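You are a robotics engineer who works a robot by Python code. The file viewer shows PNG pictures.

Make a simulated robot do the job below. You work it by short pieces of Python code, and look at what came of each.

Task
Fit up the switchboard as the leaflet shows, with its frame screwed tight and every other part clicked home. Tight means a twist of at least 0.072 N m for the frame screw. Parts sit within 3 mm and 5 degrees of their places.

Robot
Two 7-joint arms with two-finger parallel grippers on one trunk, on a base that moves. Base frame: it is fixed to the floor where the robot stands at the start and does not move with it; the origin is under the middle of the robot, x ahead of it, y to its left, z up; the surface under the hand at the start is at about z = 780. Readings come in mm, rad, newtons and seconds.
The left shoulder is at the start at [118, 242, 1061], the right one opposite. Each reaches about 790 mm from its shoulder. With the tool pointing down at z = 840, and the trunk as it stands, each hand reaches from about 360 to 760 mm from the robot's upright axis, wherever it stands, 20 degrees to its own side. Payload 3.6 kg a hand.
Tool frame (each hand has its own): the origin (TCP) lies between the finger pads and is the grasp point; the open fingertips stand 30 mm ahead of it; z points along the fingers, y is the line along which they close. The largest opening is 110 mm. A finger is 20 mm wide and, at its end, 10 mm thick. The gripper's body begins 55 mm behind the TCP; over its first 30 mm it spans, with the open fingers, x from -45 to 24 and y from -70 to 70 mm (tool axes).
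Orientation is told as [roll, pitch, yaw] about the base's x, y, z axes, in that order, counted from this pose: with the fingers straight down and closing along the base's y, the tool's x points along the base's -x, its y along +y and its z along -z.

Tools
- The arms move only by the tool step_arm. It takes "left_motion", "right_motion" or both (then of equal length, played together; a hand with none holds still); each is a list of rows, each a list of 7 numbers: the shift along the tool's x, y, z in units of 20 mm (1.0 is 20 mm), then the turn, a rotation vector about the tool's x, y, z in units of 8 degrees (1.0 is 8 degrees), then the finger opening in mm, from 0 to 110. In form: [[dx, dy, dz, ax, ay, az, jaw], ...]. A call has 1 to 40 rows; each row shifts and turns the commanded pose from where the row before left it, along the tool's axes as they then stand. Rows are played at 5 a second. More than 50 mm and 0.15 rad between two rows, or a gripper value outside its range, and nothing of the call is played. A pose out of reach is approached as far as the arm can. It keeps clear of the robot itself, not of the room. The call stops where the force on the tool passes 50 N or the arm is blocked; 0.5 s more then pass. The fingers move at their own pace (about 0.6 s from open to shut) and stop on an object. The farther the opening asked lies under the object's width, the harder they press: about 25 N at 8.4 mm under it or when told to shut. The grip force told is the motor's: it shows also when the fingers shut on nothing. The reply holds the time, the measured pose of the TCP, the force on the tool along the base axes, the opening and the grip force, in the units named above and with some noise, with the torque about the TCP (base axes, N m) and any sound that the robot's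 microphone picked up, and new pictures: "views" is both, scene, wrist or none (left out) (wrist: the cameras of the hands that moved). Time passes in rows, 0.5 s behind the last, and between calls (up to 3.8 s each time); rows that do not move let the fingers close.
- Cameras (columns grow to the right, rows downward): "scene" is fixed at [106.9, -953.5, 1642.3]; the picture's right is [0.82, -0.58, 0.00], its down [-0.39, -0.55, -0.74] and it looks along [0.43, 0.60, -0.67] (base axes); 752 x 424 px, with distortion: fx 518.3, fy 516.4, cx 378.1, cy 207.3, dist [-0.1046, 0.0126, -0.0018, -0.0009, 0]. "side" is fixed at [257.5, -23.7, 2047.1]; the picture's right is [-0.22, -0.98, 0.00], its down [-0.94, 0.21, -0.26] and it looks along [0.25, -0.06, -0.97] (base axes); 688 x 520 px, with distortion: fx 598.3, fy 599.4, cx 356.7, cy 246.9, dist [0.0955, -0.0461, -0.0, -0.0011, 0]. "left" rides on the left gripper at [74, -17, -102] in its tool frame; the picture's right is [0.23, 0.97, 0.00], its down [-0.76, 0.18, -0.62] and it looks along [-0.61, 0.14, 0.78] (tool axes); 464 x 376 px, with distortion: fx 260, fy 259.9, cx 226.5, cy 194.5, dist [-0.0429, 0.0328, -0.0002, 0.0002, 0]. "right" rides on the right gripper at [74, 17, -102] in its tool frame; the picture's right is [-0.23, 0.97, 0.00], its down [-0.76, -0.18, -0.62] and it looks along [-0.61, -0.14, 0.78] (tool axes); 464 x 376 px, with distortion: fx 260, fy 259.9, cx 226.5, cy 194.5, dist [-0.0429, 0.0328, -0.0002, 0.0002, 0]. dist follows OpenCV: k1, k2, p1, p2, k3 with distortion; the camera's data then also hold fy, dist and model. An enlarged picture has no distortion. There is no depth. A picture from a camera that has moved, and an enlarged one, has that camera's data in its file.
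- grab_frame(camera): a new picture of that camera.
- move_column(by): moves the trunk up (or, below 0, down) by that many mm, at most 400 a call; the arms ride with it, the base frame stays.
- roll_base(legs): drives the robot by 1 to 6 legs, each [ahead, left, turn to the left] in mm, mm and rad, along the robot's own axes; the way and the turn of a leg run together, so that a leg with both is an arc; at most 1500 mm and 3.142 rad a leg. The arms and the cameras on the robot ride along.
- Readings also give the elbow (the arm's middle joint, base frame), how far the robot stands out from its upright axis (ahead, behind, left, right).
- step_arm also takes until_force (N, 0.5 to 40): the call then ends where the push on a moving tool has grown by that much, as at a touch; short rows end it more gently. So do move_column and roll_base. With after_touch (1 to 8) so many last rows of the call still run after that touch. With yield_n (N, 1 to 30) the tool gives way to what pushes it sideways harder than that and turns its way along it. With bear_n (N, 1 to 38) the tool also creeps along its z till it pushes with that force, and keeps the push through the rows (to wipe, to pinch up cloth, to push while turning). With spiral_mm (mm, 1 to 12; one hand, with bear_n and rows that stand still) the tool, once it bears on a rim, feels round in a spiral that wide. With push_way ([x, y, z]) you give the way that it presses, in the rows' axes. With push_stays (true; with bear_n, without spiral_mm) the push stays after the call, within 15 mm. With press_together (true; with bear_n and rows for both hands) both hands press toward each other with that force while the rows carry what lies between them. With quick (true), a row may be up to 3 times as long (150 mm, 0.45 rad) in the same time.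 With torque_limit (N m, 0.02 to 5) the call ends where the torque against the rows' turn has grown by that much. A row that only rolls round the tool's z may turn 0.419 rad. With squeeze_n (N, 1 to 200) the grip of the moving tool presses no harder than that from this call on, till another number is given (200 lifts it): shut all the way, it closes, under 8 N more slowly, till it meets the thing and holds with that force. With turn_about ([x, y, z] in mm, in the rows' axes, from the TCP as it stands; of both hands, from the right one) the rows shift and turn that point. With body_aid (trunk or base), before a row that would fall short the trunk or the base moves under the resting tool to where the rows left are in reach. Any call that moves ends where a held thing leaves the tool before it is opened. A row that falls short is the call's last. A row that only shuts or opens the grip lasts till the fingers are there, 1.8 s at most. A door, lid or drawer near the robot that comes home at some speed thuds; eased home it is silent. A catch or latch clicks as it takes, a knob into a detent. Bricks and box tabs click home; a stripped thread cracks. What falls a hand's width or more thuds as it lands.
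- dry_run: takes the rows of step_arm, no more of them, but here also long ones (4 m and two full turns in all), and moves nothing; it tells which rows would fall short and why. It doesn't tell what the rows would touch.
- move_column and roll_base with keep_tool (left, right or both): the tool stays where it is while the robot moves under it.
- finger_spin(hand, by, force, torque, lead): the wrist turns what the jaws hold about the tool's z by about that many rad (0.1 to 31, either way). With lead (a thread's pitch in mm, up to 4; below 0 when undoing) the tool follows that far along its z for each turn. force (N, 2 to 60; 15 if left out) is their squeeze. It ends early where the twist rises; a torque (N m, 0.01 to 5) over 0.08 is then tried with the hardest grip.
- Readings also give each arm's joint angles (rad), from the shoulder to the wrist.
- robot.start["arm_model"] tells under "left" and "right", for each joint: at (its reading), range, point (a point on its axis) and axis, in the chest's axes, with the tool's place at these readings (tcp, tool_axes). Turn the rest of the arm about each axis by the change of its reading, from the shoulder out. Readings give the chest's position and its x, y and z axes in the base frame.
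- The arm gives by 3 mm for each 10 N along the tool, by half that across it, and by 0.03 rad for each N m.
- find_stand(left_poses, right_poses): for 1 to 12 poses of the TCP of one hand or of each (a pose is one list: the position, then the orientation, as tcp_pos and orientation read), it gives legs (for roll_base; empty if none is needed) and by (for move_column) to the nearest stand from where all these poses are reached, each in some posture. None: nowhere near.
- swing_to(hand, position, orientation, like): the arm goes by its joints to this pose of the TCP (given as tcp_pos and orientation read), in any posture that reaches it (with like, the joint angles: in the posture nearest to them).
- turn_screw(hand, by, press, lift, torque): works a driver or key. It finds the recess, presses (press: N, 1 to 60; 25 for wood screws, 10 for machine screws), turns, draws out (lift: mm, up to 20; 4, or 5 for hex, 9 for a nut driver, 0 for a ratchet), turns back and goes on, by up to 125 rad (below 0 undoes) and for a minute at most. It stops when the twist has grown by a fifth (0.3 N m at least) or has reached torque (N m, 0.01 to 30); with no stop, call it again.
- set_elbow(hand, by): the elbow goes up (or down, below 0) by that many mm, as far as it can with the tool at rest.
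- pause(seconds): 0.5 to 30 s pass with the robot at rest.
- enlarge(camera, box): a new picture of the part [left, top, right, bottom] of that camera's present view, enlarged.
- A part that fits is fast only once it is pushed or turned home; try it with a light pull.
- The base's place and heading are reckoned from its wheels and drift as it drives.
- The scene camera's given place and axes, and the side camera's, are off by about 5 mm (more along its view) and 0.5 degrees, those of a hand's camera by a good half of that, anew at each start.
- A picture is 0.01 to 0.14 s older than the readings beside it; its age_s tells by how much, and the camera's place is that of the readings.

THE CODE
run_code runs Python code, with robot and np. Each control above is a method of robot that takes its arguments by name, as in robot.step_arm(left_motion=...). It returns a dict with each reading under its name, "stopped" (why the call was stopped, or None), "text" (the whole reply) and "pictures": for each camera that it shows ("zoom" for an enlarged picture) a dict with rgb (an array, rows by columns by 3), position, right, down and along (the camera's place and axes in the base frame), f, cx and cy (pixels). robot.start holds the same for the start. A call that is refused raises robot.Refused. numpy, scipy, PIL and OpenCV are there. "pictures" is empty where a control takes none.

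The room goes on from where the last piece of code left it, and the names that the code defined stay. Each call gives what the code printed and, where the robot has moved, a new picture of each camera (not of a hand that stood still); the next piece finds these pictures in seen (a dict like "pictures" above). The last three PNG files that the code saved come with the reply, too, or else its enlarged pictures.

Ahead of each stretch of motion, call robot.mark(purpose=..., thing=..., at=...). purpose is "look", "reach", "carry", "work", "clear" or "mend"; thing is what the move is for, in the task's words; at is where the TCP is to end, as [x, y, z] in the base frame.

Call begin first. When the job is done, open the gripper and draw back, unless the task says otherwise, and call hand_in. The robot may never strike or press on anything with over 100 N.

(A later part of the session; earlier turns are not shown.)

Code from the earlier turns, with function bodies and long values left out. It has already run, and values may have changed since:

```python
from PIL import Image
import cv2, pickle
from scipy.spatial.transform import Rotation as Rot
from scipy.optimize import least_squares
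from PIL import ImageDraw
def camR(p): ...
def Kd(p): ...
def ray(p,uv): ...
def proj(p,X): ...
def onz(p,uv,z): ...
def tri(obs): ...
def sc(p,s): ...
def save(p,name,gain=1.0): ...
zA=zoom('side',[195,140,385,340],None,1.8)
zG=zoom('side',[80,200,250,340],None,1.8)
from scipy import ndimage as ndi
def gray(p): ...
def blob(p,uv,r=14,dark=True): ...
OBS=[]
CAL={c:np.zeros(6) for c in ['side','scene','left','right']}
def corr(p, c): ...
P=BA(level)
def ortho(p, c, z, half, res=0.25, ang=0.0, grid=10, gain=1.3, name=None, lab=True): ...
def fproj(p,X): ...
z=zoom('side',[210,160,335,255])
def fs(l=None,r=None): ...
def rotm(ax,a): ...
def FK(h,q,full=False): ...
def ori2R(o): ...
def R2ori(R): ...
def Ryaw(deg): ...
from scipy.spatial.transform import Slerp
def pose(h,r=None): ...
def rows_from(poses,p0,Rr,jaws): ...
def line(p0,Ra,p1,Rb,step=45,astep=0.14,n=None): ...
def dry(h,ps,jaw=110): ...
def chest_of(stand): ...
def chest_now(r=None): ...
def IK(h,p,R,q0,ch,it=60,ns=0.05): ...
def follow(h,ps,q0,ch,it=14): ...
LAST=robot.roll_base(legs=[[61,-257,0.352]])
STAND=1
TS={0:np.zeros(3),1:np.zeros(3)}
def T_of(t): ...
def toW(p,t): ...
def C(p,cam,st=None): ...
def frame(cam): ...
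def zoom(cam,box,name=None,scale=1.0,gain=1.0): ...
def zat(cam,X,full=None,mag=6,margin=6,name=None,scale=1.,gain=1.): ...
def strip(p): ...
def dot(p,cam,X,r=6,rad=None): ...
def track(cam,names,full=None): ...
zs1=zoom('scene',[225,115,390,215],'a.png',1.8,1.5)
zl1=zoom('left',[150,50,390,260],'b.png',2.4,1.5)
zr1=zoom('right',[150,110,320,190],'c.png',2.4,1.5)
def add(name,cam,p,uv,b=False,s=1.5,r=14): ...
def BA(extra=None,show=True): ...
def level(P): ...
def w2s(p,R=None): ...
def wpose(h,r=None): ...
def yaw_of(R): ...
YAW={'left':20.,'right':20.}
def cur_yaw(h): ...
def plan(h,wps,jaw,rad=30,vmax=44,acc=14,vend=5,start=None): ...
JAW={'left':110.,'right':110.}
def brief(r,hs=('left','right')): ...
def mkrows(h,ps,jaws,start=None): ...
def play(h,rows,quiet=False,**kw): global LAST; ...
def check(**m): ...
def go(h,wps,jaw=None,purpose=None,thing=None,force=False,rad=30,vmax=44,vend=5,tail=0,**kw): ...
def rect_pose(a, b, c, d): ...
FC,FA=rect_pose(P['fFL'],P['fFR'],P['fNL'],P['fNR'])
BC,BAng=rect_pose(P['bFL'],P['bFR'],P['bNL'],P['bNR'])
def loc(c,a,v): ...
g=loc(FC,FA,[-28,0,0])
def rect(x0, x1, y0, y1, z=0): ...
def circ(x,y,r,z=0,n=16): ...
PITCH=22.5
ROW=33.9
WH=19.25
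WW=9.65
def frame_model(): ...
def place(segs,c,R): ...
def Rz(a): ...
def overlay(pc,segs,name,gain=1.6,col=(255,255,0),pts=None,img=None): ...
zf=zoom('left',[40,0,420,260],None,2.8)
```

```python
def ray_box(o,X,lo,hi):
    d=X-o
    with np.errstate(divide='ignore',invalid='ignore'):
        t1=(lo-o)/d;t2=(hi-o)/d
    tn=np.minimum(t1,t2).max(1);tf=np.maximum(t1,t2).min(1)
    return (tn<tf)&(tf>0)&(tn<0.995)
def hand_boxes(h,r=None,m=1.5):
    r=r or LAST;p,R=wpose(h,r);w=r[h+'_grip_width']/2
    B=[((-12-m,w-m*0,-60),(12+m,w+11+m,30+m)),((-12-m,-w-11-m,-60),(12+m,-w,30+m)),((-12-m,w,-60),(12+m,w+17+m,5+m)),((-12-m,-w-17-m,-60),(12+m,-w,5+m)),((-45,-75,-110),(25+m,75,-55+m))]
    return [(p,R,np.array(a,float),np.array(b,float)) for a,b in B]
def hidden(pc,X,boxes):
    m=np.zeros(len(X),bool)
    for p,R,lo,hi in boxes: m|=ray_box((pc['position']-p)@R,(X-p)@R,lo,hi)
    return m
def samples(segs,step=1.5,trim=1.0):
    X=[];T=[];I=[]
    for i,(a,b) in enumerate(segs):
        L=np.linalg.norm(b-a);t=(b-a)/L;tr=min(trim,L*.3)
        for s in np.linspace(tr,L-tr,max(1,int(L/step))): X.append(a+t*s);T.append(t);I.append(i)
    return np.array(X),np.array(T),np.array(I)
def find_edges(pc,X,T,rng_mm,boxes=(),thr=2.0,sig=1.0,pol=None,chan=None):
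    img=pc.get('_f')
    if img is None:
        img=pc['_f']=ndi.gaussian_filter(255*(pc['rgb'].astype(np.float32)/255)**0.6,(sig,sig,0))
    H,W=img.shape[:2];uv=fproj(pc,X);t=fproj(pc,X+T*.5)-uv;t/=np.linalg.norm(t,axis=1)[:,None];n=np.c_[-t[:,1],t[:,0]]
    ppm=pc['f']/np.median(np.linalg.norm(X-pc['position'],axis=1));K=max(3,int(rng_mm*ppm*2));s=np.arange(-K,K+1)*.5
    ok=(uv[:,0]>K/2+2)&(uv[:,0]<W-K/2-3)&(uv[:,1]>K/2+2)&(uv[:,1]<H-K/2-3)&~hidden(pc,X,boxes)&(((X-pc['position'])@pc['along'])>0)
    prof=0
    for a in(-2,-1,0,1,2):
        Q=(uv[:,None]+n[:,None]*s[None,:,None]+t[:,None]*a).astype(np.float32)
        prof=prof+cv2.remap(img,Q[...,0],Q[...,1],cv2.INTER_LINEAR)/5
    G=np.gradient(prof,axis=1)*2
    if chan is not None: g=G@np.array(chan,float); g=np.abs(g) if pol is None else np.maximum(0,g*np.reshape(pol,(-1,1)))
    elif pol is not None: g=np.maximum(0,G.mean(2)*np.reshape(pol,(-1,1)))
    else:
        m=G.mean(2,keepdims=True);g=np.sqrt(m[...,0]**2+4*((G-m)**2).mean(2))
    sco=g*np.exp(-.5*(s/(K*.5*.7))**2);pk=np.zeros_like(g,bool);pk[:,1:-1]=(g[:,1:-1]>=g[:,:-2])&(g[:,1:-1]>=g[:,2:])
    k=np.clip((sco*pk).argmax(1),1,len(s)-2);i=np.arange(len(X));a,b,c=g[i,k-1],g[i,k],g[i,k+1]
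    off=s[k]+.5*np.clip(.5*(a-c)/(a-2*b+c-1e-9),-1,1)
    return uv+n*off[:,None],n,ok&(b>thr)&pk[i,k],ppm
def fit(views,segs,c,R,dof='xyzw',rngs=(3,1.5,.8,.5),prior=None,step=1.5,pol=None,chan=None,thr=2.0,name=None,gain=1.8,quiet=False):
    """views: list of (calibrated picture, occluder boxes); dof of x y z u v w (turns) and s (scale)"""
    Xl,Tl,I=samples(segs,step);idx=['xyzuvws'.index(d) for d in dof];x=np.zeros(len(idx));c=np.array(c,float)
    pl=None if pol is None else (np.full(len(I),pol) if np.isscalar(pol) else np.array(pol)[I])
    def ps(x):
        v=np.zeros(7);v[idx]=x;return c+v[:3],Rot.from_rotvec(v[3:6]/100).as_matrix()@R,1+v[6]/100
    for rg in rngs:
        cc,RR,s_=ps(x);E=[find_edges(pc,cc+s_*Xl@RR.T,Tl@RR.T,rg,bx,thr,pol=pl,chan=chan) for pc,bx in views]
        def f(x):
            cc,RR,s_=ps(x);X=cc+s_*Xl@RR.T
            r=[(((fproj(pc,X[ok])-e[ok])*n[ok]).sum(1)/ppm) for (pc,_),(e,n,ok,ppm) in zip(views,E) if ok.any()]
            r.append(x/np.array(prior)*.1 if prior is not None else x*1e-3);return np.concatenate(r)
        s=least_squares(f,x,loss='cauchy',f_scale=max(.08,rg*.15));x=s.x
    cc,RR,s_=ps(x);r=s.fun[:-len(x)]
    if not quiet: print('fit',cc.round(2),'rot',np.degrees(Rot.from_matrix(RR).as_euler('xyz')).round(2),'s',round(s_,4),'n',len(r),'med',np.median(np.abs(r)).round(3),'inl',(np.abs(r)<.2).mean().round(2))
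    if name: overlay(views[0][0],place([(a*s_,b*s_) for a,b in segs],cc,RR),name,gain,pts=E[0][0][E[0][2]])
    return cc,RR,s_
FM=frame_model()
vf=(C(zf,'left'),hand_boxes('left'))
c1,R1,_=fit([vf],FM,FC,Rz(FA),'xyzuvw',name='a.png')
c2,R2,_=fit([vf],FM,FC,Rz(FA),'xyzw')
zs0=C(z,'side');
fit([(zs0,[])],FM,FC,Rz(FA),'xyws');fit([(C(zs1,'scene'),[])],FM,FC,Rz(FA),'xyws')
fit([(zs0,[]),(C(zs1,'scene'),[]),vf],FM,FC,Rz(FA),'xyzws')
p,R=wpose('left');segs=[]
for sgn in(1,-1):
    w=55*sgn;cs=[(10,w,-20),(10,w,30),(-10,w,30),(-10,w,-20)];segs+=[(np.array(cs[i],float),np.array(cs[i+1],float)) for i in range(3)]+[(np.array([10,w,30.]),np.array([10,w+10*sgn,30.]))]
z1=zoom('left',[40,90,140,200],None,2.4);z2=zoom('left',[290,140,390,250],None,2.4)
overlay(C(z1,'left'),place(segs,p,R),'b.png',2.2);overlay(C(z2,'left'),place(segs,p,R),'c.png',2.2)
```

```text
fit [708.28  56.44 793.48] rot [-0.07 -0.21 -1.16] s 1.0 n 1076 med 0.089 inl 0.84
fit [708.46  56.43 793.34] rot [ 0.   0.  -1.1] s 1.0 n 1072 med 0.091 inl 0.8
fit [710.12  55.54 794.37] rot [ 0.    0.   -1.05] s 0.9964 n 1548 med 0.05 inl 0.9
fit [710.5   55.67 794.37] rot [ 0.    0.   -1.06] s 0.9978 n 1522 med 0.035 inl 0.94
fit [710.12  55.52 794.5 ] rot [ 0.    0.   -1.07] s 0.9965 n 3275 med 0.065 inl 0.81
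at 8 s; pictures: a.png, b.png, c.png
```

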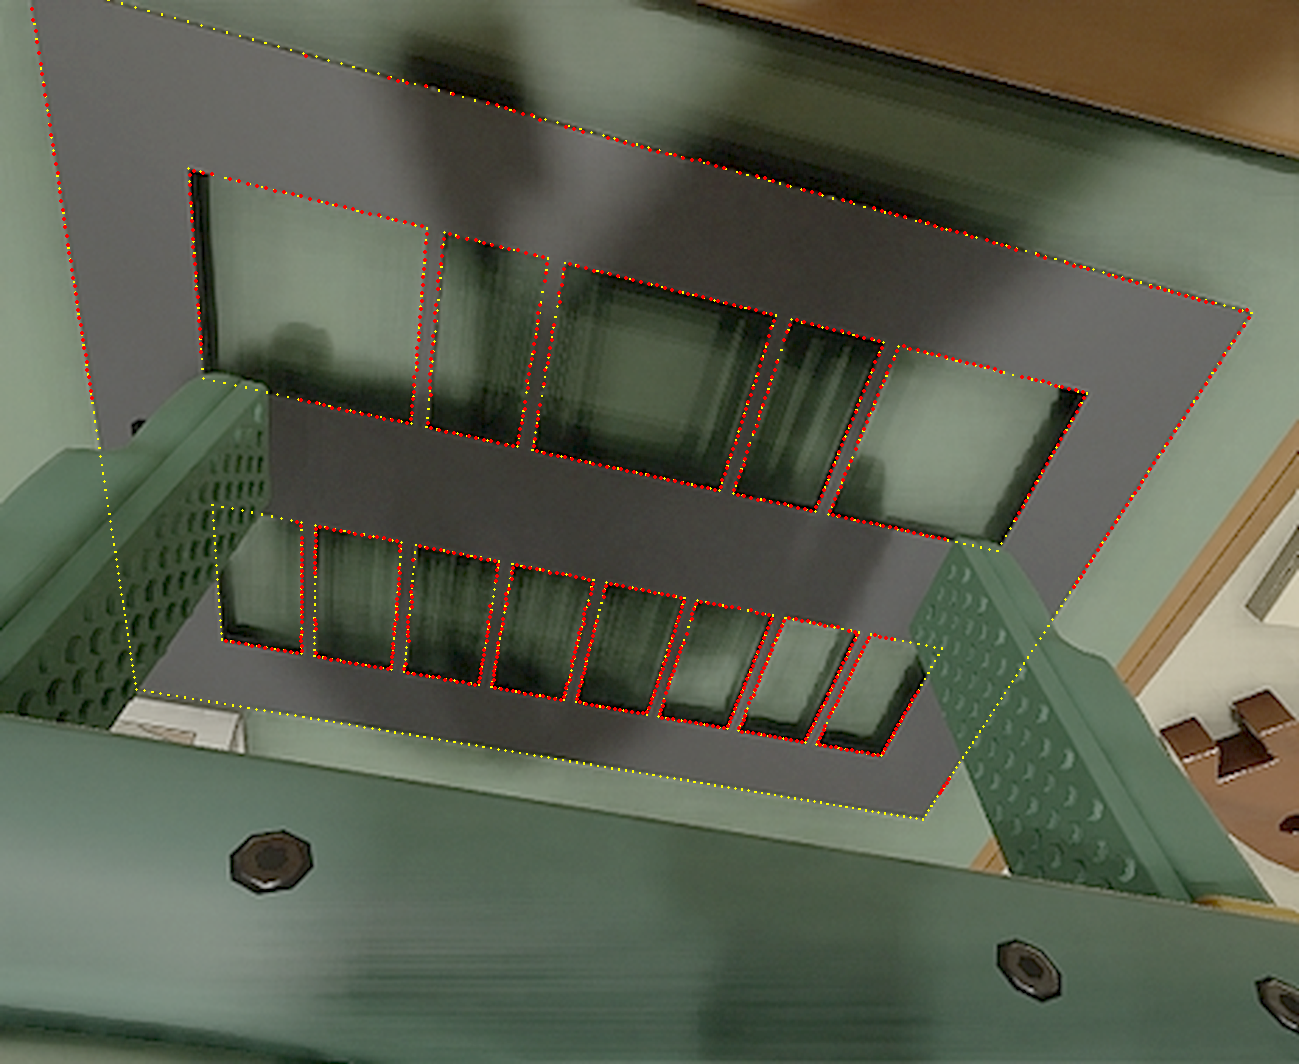

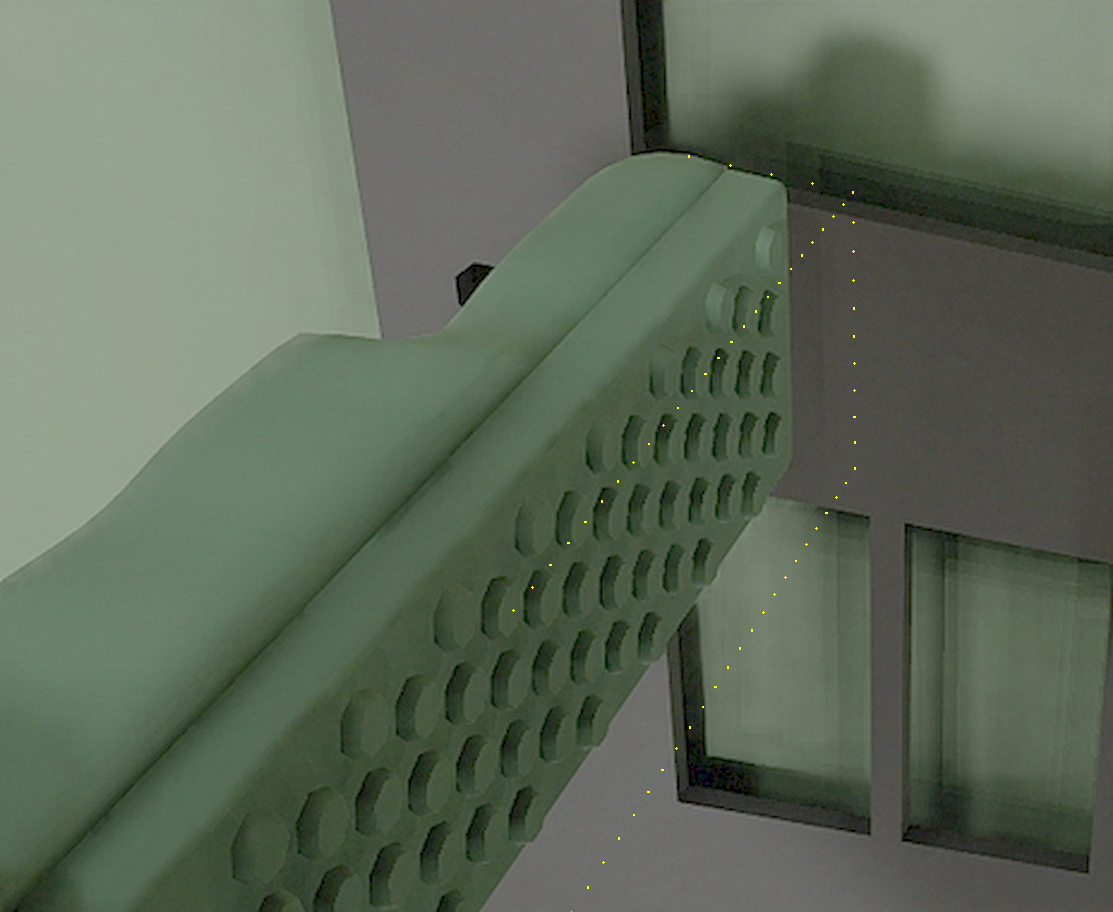

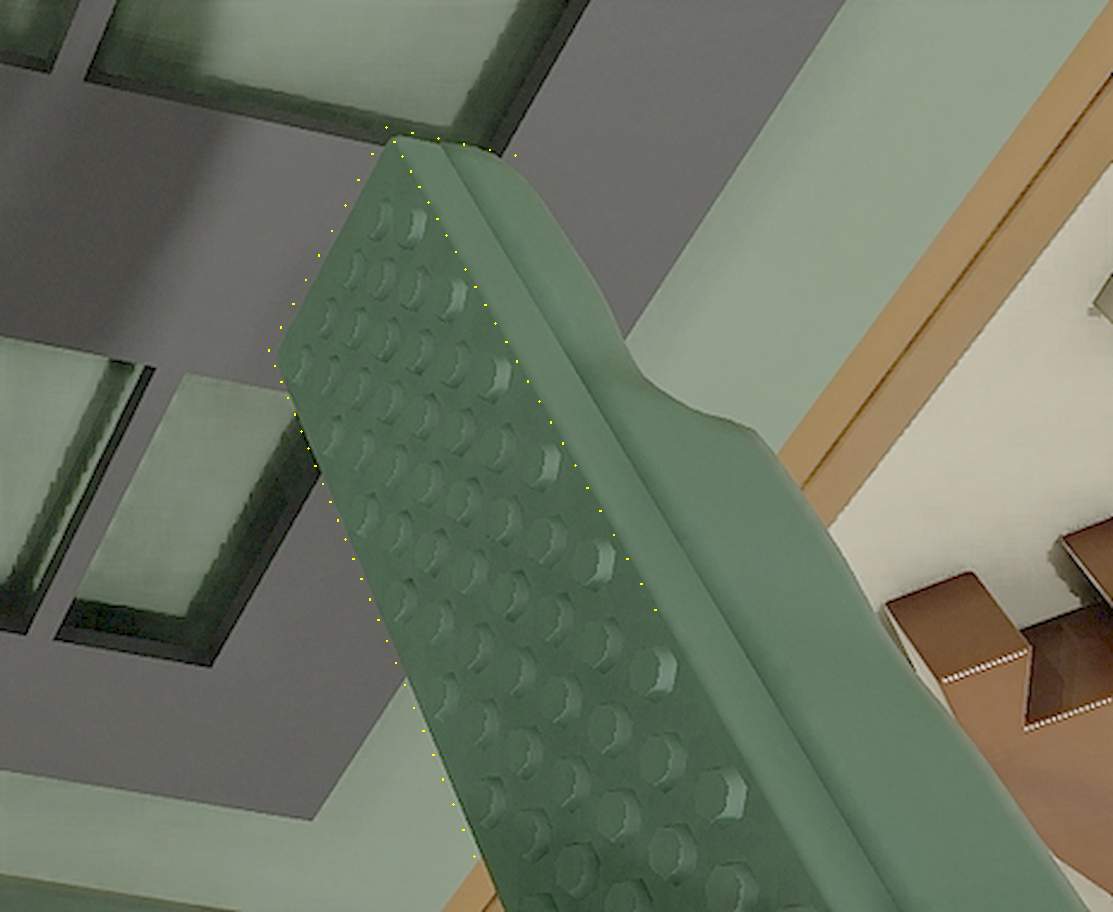

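```python
z3=zoom('right',[70,140,170,250],None,2.4);z4=zoom('right',[300,90,400,200],None,2.4)
p,R=wpose('right')
overlay(C(z3,'right'),place(segs,p,R),'a.png',2.2);overlay(C(z4,'right'),place(segs,p,R),'b.png',2.2)
```

```text
at 8 s; pictures: a.png, b.png
```

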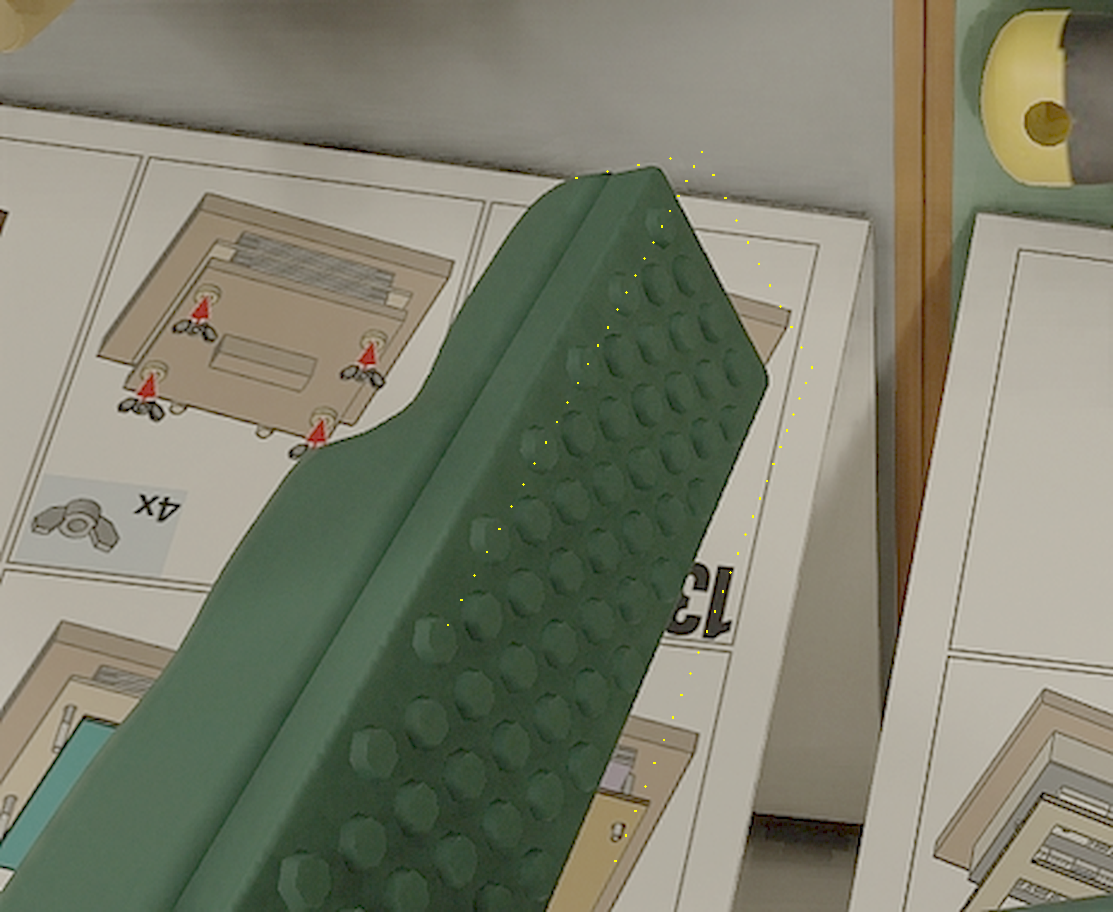

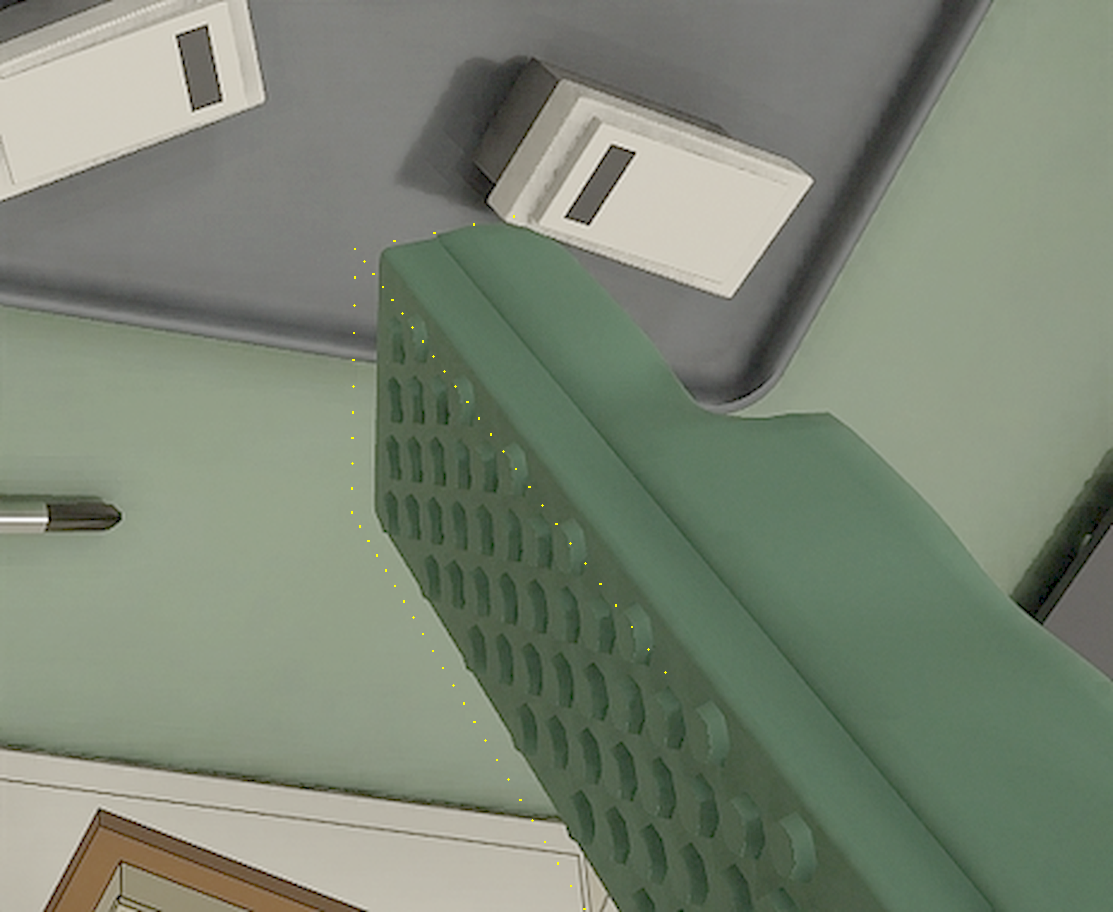

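```python
FING=[]
for h,zz,sg,near,far in [('left',z1,-1,(788,183),(792,466)),('left',z2,1,(395,133),(276,356)),('right',z3,-1,(657,165),(769,381)),('right',z4,1,(381,249),(375,513))]:
    p,R=pose(h);q=strip(zz);q['position']=R.T@(zz['position']-p)
    for k in('right','down','along'):q[k]=R.T@zz[k]
    FING.append((h,q,sg,np.array([near,far],float),LAST[h+'_grip_width']/2))
    print(h,q['position'])
FW={'fw0':(ROW+WH,88.4),'fw1':(ROW+WH,-88.4),'fw2':(-ROW-WH,88.4),'fw3':(-ROW-WH,-88.4),'fw4':(-ROW+WH,20.9),'fw5':(-ROW+WH,-20.9)}
for cam,raw,vw,c0 in [('left',zf,vf,c1),('side',z,(zs0,[]),FC),('scene',zs1,(C(zs1,'scene'),[]),FC)]:
    cc,RR,s_=fit([vw],FM,c0,Rz(FA),'xyzuvw')
    for n,(a,b) in FW.items(): add(n,cam,raw,fproj(vw[0],(cc+RR@np.array([a,b,0]))[None])[0],s=0.5)
for n,(a,b) in FW.items(): P[n]=loc(FC,FA,[a,b,0])
def BA(extra=None,show=True):
    names=sorted(set(o[0] for o in OBS)); idx={n:i for i,n in enumerate(names)}
    X0=np.array([P[n] if n in P else tri([(C(o[2],o[1]),o[3]) for o in OBS if o[0]==n])[0] for n in names])
    cams=list(CAL);sts=[s for s in TS if s!=0];nc=24+3*len(sts)
    sig={'side':[4,4,7,7,7,7],'scene':[4,4,7,7,7,7],'left':[2,2,3,4,4,4],'right':[2,2,3,4,4,4]}
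    grp={}
    for k,o in enumerate(OBS): grp.setdefault((o[1],o[2].get('stand',0) if o[1] in('left','right') else 0,tuple(o[2]['position']),tuple(o[2]['along']),tuple(o[2]['right'])),[]).append(k)
    G=[]
    for key,ks in grp.items():
        N=np.array([ray(dict(OBS[k][2],right=np.array([1.,0,0]),down=np.array([0,1.,0]),along=np.array([0,0,1.])),OBS[k][3])[0] for k in ks]);N=N[:,:2]/N[:,2:]
        w=np.array([min(OBS[k][2]['f']/OBS[k][4],2500 if key[0] in('left','right') else 5000) for k in ks])
        G.append((key[0],key[1],OBS[ks[0]][2],np.array([idx[OBS[k][0]] for k in ks]),N,w,ks))
    nh=sum(g[0] in('left','right') for g in G)
    def f(x):
        Cc={c:x[6*i:6*i+6] for i,c in enumerate(cams)};T={0:np.zeros(3)};T.update({s:x[24+3*i:27+3*i] for i,s in enumerate(sts)})
        E=x[nc:nc+6*nh].reshape(-1,6);X=x[nc+6*nh:-3].reshape(-1,3);r=[];j=0;fg=x[-3:]
        for c,st,p,ii,N,w,ks in G:
            if c in('left','right'): q=toW(corr(p,Cc[c]+E[j]),T[st]);j+=1
            else: q=corr(p,Cc[c])
            v=(X[ii]-q['position'])@camR(q).T; r.append(((v[:,:2]/v[:,2:]-N)*w[:,None]).ravel())
        for h,q,sg,uv,hw in FING:
            r.append(((fproj(corr(q,Cc[h]),np.array([[10+fg[1],sg*(hw+fg[0]),30+fg[2]],[-10-fg[1],sg*(hw+fg[0]),30+fg[2]]]))-uv)/4).ravel())
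        r.append((fg-[1,0,0])/np.array([2,.5,1.]))
        r+=[Cc[c]/np.array(sig[c]) for c in cams]+[T[s]/np.array([6,6,10]) for s in sts]+[(E/np.array([.4,.4,.4,1,1,1])).ravel()]
        if extra: r.append(np.array(extra({n:X[i] for n,i in idx.items()})))
        return np.concatenate(r)
    s=least_squares(f,np.r_[np.concatenate([CAL[c] for c in cams]),np.concatenate([TS[s] for s in sts]),np.zeros(6*nh),X0.ravel(),1,0,0],loss='soft_l1',f_scale=2,max_nfev=40)
    for i,c in enumerate(cams): CAL[c]=s.x[6*i:6*i+6]
    for i,st in enumerate(sts): TS[st]=s.x[24+3*i:27+3*i]
    P.update({n:s.x[nc+6*nh:-3].reshape(-1,3)[i] for n,i in idx.items()})
    res=s.fun[:2*len(OBS)].reshape(-1,2);order=[k for g in G for k in g[6]]
    print('rms',np.sqrt((res**2).mean()),[(OBS[k][0],OBS[k][1],res[i].round(1)) for i,k in enumerate(order) if np.abs(res[i]).max()>2.5])
    if show: print(CAL,TS);print('per-view',s.x[nc:nc+6*nh].reshape(-1,6),'finger',s.x[-3:],s.fun[2*len(OBS):2*len(OBS)+16])
def level(P):
    r=[]
    for grp in (['sA0','sA1','sA2','sB0','sB1','sB2','rg2','rg3','rg4','rg5'],['m%d'%i for i in range(1,8)],['bFR','bFL','bNR','bNL','bossL','bossR'],['fNR','fNL','fFR','fFL','fhR','fhL']+list(FW),['cNL','cFL','cNR','cFR'],['blk1','blk2','blk3','blk4']):
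        z=np.array([P[g][2] for g in grp]); r+=list((z-z.mean())/0.2)
    return r
BA(level)
for n in ['fw0','fw1','fw2','fw3','bossL','bossR','sA0','scr1']: print(n,P[n])
print(np.linalg.norm(P['fw0']-P['fw1'])/176.8)
FC,FA=rect_pose(P['fw0'],P['fw1'],P['fw2'],P['fw3']);print(FC,FA)
```

```text
left [  74.02  -16.33 -103.86]
left [  74.02  -16.33 -103.86]
right [  74.61   17.83 -104.35]
right [  74.61   17.83 -104.35]
fit [708.27  56.44 793.48] rot [-0.06 -0.22 -1.15] s 1.0 n 1075 med 0.089 inl 0.85
fit [711.76  55.84 789.86] rot [-0.16 -0.04 -1.1 ] s 1.0 n 1548 med 0.044 inl 0.92
fit [711.35  57.08 793.17] rot [-0.06  0.01 -1.09] s 1.0 n 1518 med 0.028 inl 0.97
rms 0.416181457183848 [('bNR', 'side', array([-0.3, -3.4]))]
{'side': array([-0.14,  0.99, -3.64,  0.07,  4.83,  0.5 ]), 'scene': array([-1.  , -4.05,  3.44,  2.14,  6.54,  2.72]), 'left': array([ 1.71,  1.07,  3.78,  0.53,  4.23, -2.21]), 'right': array([-1.41, -1.06, -0.01, -0.79,  0.38, -8.83])} {0: array([0., 0., 0.]), 1: array([ 1.79, -3.05, -2.28])}
per-view [[ 0.18  0.09 -0.35 -0.25  0.6  -0.33]
 [-0.25 -0.    0.04 -0.01 -0.77 -0.08]
 [ 0.04 -0.3   0.35  0.34 -0.25 -0.08]
 [ 0.46 -0.18 -0.32  0.22  1.01  0.1 ]
 [-0.33  0.4   0.31 -0.26 -0.1  -0.72]] finger [ 2.19  0.02 -0.1 ] [-0.11 -0.27  0.61 -1.16 -0.05  0.5  -0.06  0.69 -0.35 -0.01  0.04 -0.05 -0.11 -0.05 -0.07  0.38]
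fw0 [764.6  145.03 793.35]
fw1 [761.52 -31.43 793.34]
fw2 [658.52 146.9  793.33]
fw3 [655.31 -29.4  793.31]
bossL [512.47 149.23 840.13]
bossR [514.96 -52.4  840.12]
sA0 [ 569.3  -224.45  817.63]
scr1 [ 729.14 -728.33  808.05]
0.9982134543593785
[709.99  57.78 793.33] -1.020226121802749
at 8 s; pictures: none, as the robot has not moved
```

```python
vf=(C(zf,'left'),hand_boxes('left'))
c1,R1,_=fit([vf],FM,FC,Rz(FA),'xyzw',rngs=(2,1,.5))
g=loc(c1,FA,[-28,0,0]);gz=c1[2]+30-5.5
go('left',[([g[0],g[1],gz+8],FA)],106,'reach','frame')
go('left',[([g[0],g[1],gz],FA)],106,vmax=3,until_force=4)
zf2=zoom('left',[20,40,440,300],'a.png',2.6,2.0)
```

```text
fit [709.61  58.11 792.89] rot [ 0.    0.   -1.08] s 1.0 n 1096 med 0.093 inl 0.79
left W [681.26  57.74 825.9 ] ori [ 0.11  0.06 -1.16] F [0.8, 0.2, -0.4]  T [0.0, 0.02, 0.02] w 105.8 g 0.1 q [ 1.82  0.19 -1.68  1.03  2.15 -1.75  1.01]
t 9.4 stopped None ["left joints allow a turn about the tool's z of: [4.189, -2.443]"] chest [198.6, -202.2, 1066.0]
rows 4 miss [-0.36 -0.86  0.51] [ 0.12  0.06 -0.14]
left W [682.07  59.94 821.7 ] ori [ 0.06 -0.17 -0.99] F [0.2, 0.6, 1.7]  T [0.03, -0.01, -0.05] w 105.8 g 0.1 q [ 1.81  0.19 -1.68  1.03  2.13 -1.74  1.  ]
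t 10.8 stopped stopped in row 3 (left hand): the force on the tool changed by as much as was asked; the commanded pose now lies on the row's line, as far along as the tool got ["left joints allow a turn about the tool's z of: [4.189, -2.443]", "stopped in row 3 (left hand): the force on the tool changed by as much as was asked; the commanded pose now lies on the row's line, as far along as the tool got"] chest [198.4, -202.3, 1066.1]
rows 3 miss [0.45 1.34 4.31] [ 0.05 -0.17  0.03]
at 11 s; pictures: scene, left, side, a.png
```

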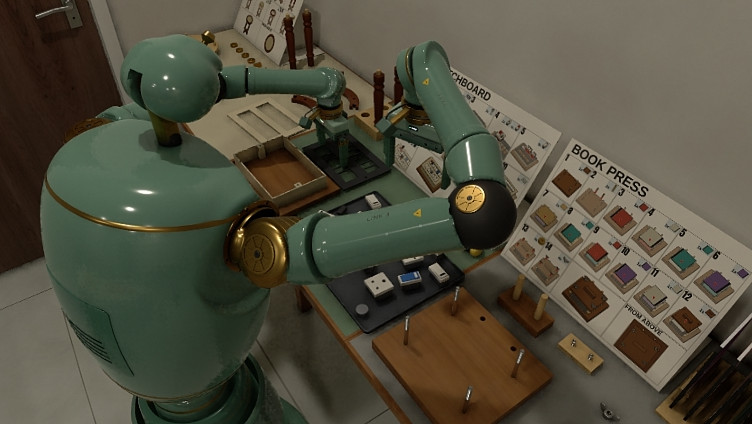

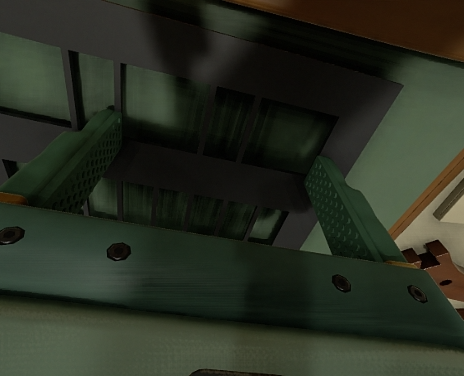

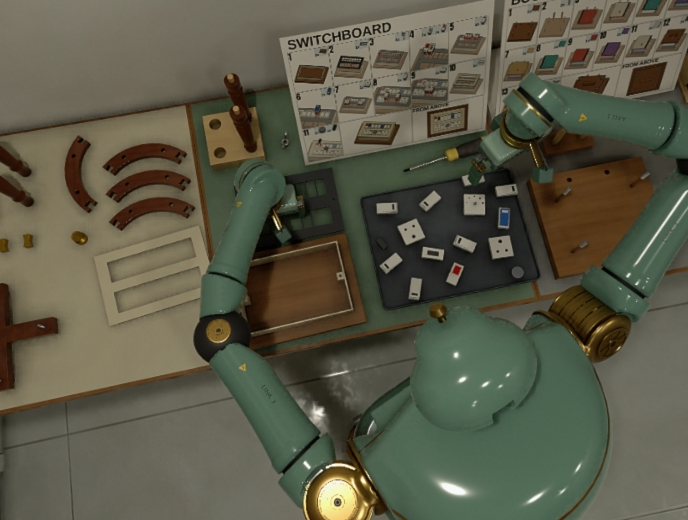

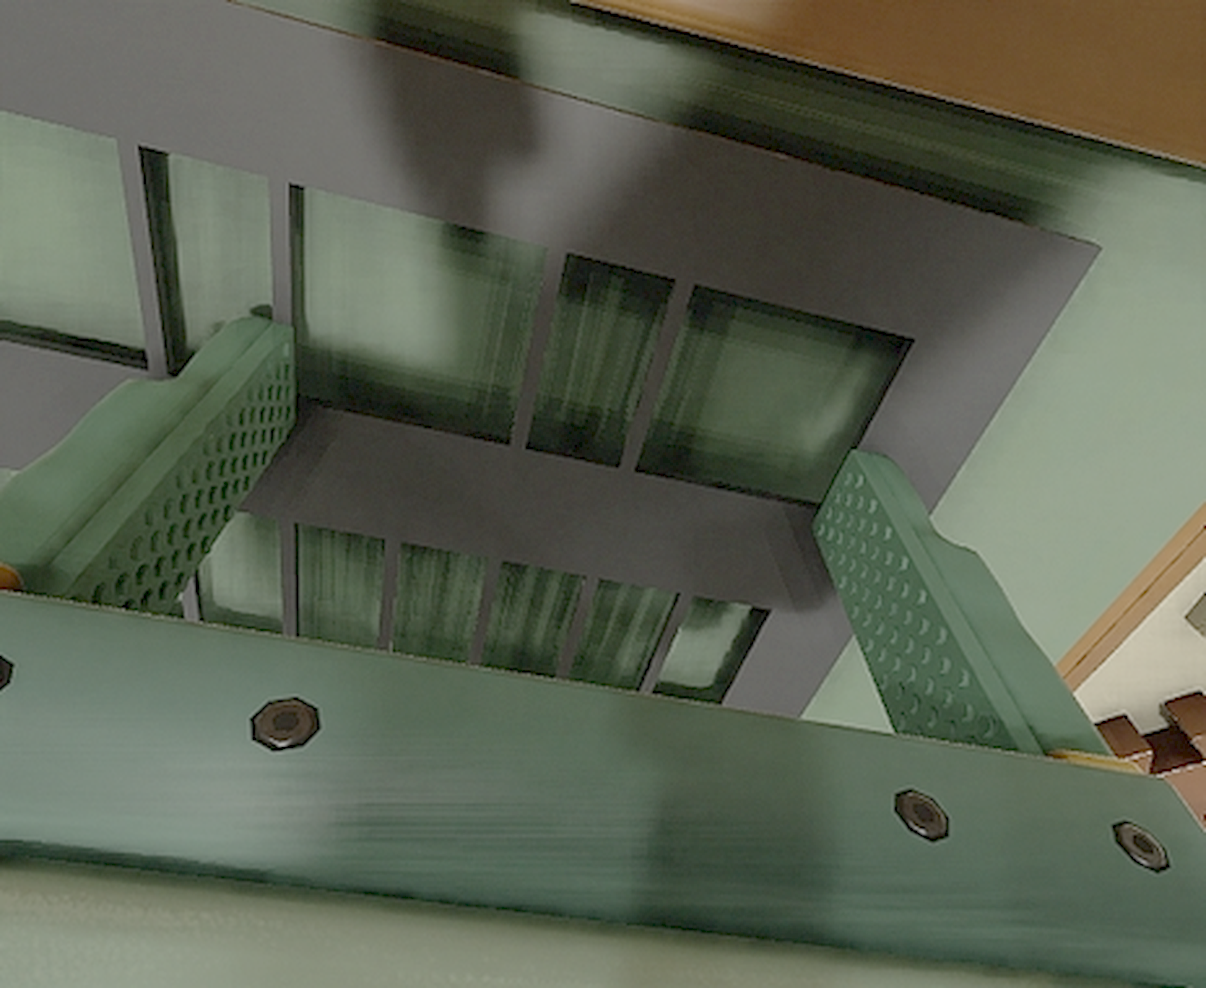

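```python
vf2=(C(zf2,'left'),hand_boxes('left'))
zs=zoom('side',[210,160,370,340],None,1.8);zc=zoom('scene',[290,110,400,200],'b.png',1.6,1.6)
best=None
X=onz(vf2[0],[(1101,247)],793)[0];print(X)
c0=X-Rz(FA)@np.array([-75,111,0])
c1,R1,_=fit([vf2],FM,c0,Rz(FA),'xyzw',rngs=(3,2,1,.5),name='a.png')
c3,R3,_=fit([(C(zc,'scene'),hand_boxes('left',m=4))],FM,c1,R1,'xyw',rngs=(3,2,1,.5))
save(zs,'c.png',1.6)
```

```text
[627.72 136.29 793.  ]
fit [700.38  24.11 793.04] rot [ 0.   0.  -1.1] s 1.0 n 635 med 0.102 inl 0.74
fit [699.72  24.49 793.04] rot [ 0.    0.   -1.02] s 1.0 n 1122 med 0.063 inl 0.92
at 11 s; pictures: b.png, a.png, c.png
```

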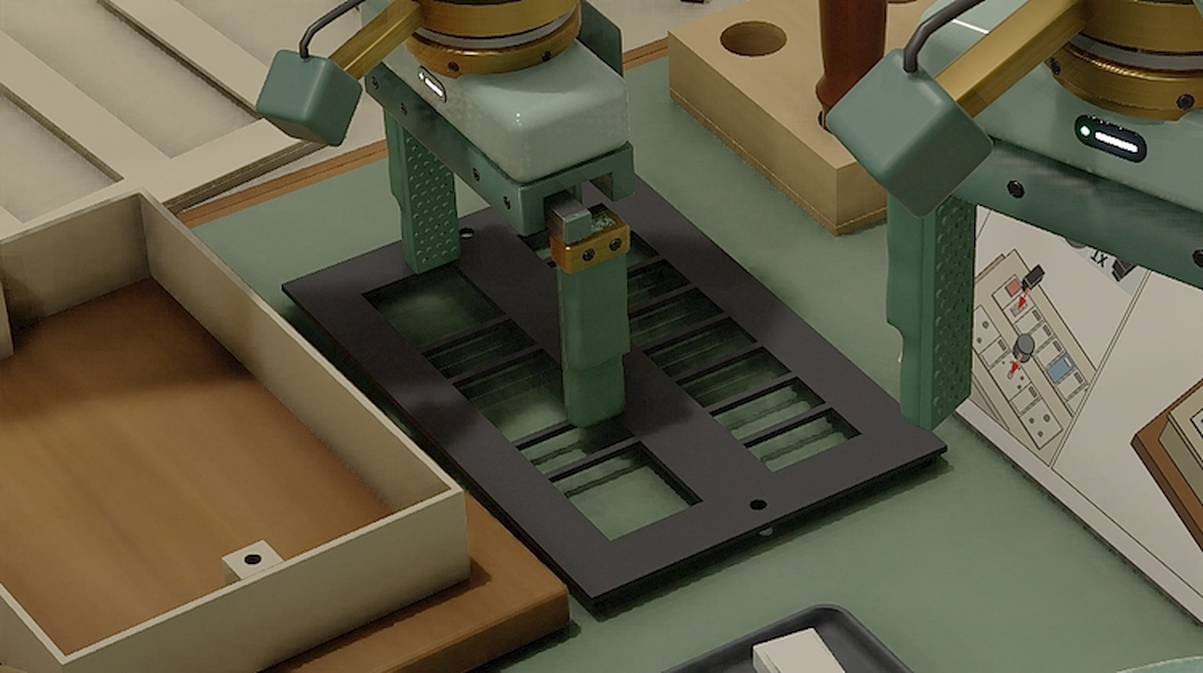

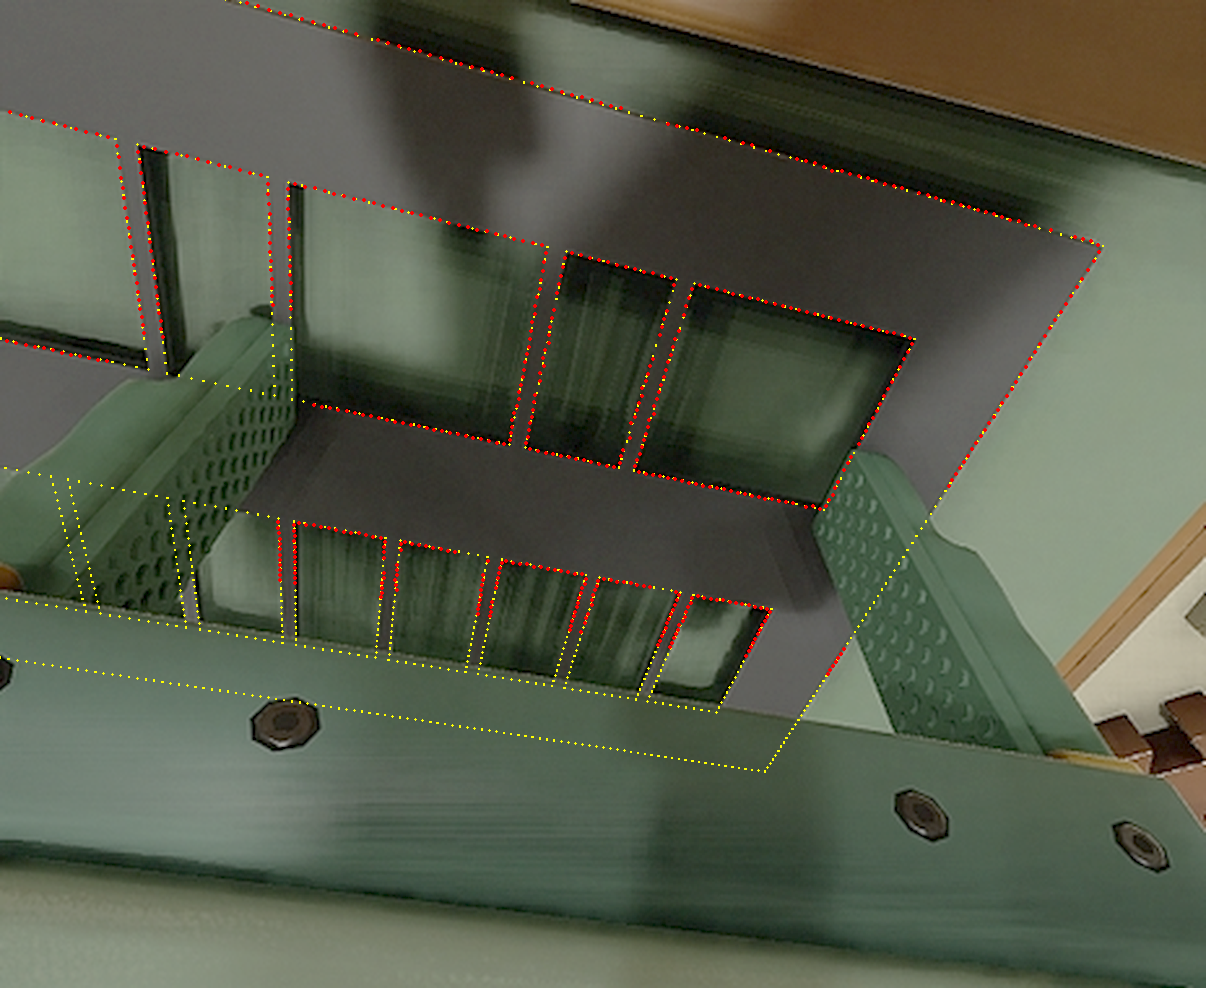

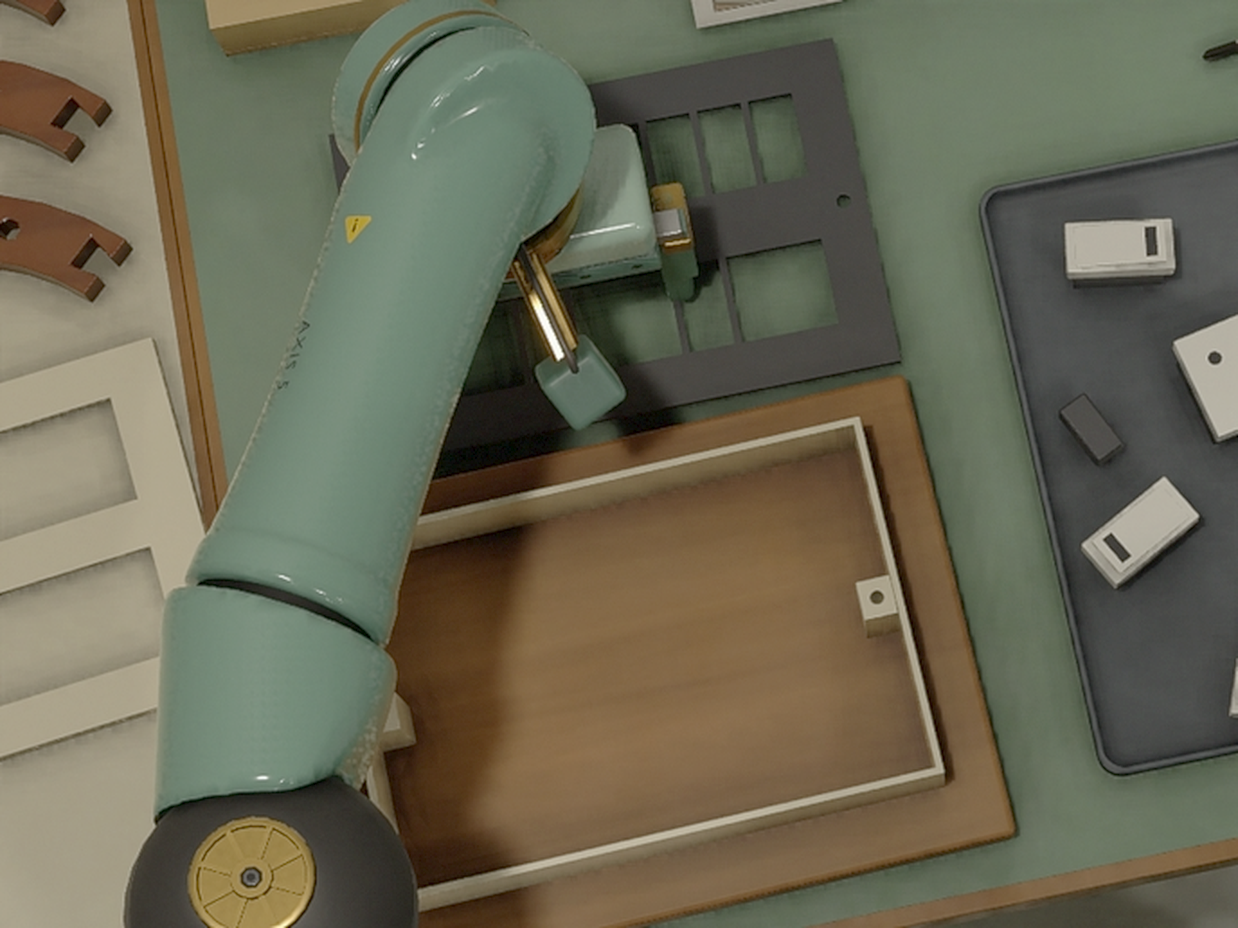

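```python
FC=c1.copy();FA=-1.08
g=loc(FC,FA,[-28,0,0]);p,R=wpose('left')
go('left',[(p+[0,0,11],None),([g[0],g[1],833],FA),([g[0],g[1],825],FA)],106,'mend','frame',rad=8,vmax=14,vend=3)
r=robot.pause(seconds=0.5);LAST=r;brief(r,['left'])
zf2=zoom('left',[20,40,440,300],None,2.6)
c1,R1,_=fit([(C(zf2,'left'),hand_boxes('left'))],FM,FC,Rz(FA),'xyzw',rngs=(2,1,.5),name='a.png')
print(g)
```

```text
left W [673.39  24.76 824.5 ] ori [ 0.06 -0.17 -0.76] F [-0.5, -0.3, -0.3]  T [-0.01, -0.01, -0.01] w 105.8 g 0.1 q [ 1.83  0.17 -1.69  1.11  2.13 -1.74  1.11]
t 12.1 stopped None ["left joints allow a turn about the tool's z of: [4.363, -2.269]"] chest [198.7, -202.2, 1066.0]
rows 5 miss [ 1.    0.12 -0.5 ] [ 0.05 -0.17  0.32]
left W [673.39  24.66 824.7 ] ori [-0.06 -0.17 -0.76] F [0.2, -0.1, -0.1] [-0.31, 0.32, 0.05] T [0.01, 0.01, 0.04] w 105.8 g 0.1 q [ 1.83  0.17 -1.69  1.11  2.14 -1.74  1.1 ]
t 12.6 stopped None [] chest [198.6, -202.3, 1066.0]
fit [699.86  23.5  791.82] rot [ 0.    0.   -1.14] s 1.0 n 642 med 0.071 inl 0.89
[672.38  24.64 793.04]
at 13 s; pictures: scene, left, side, a.png
```

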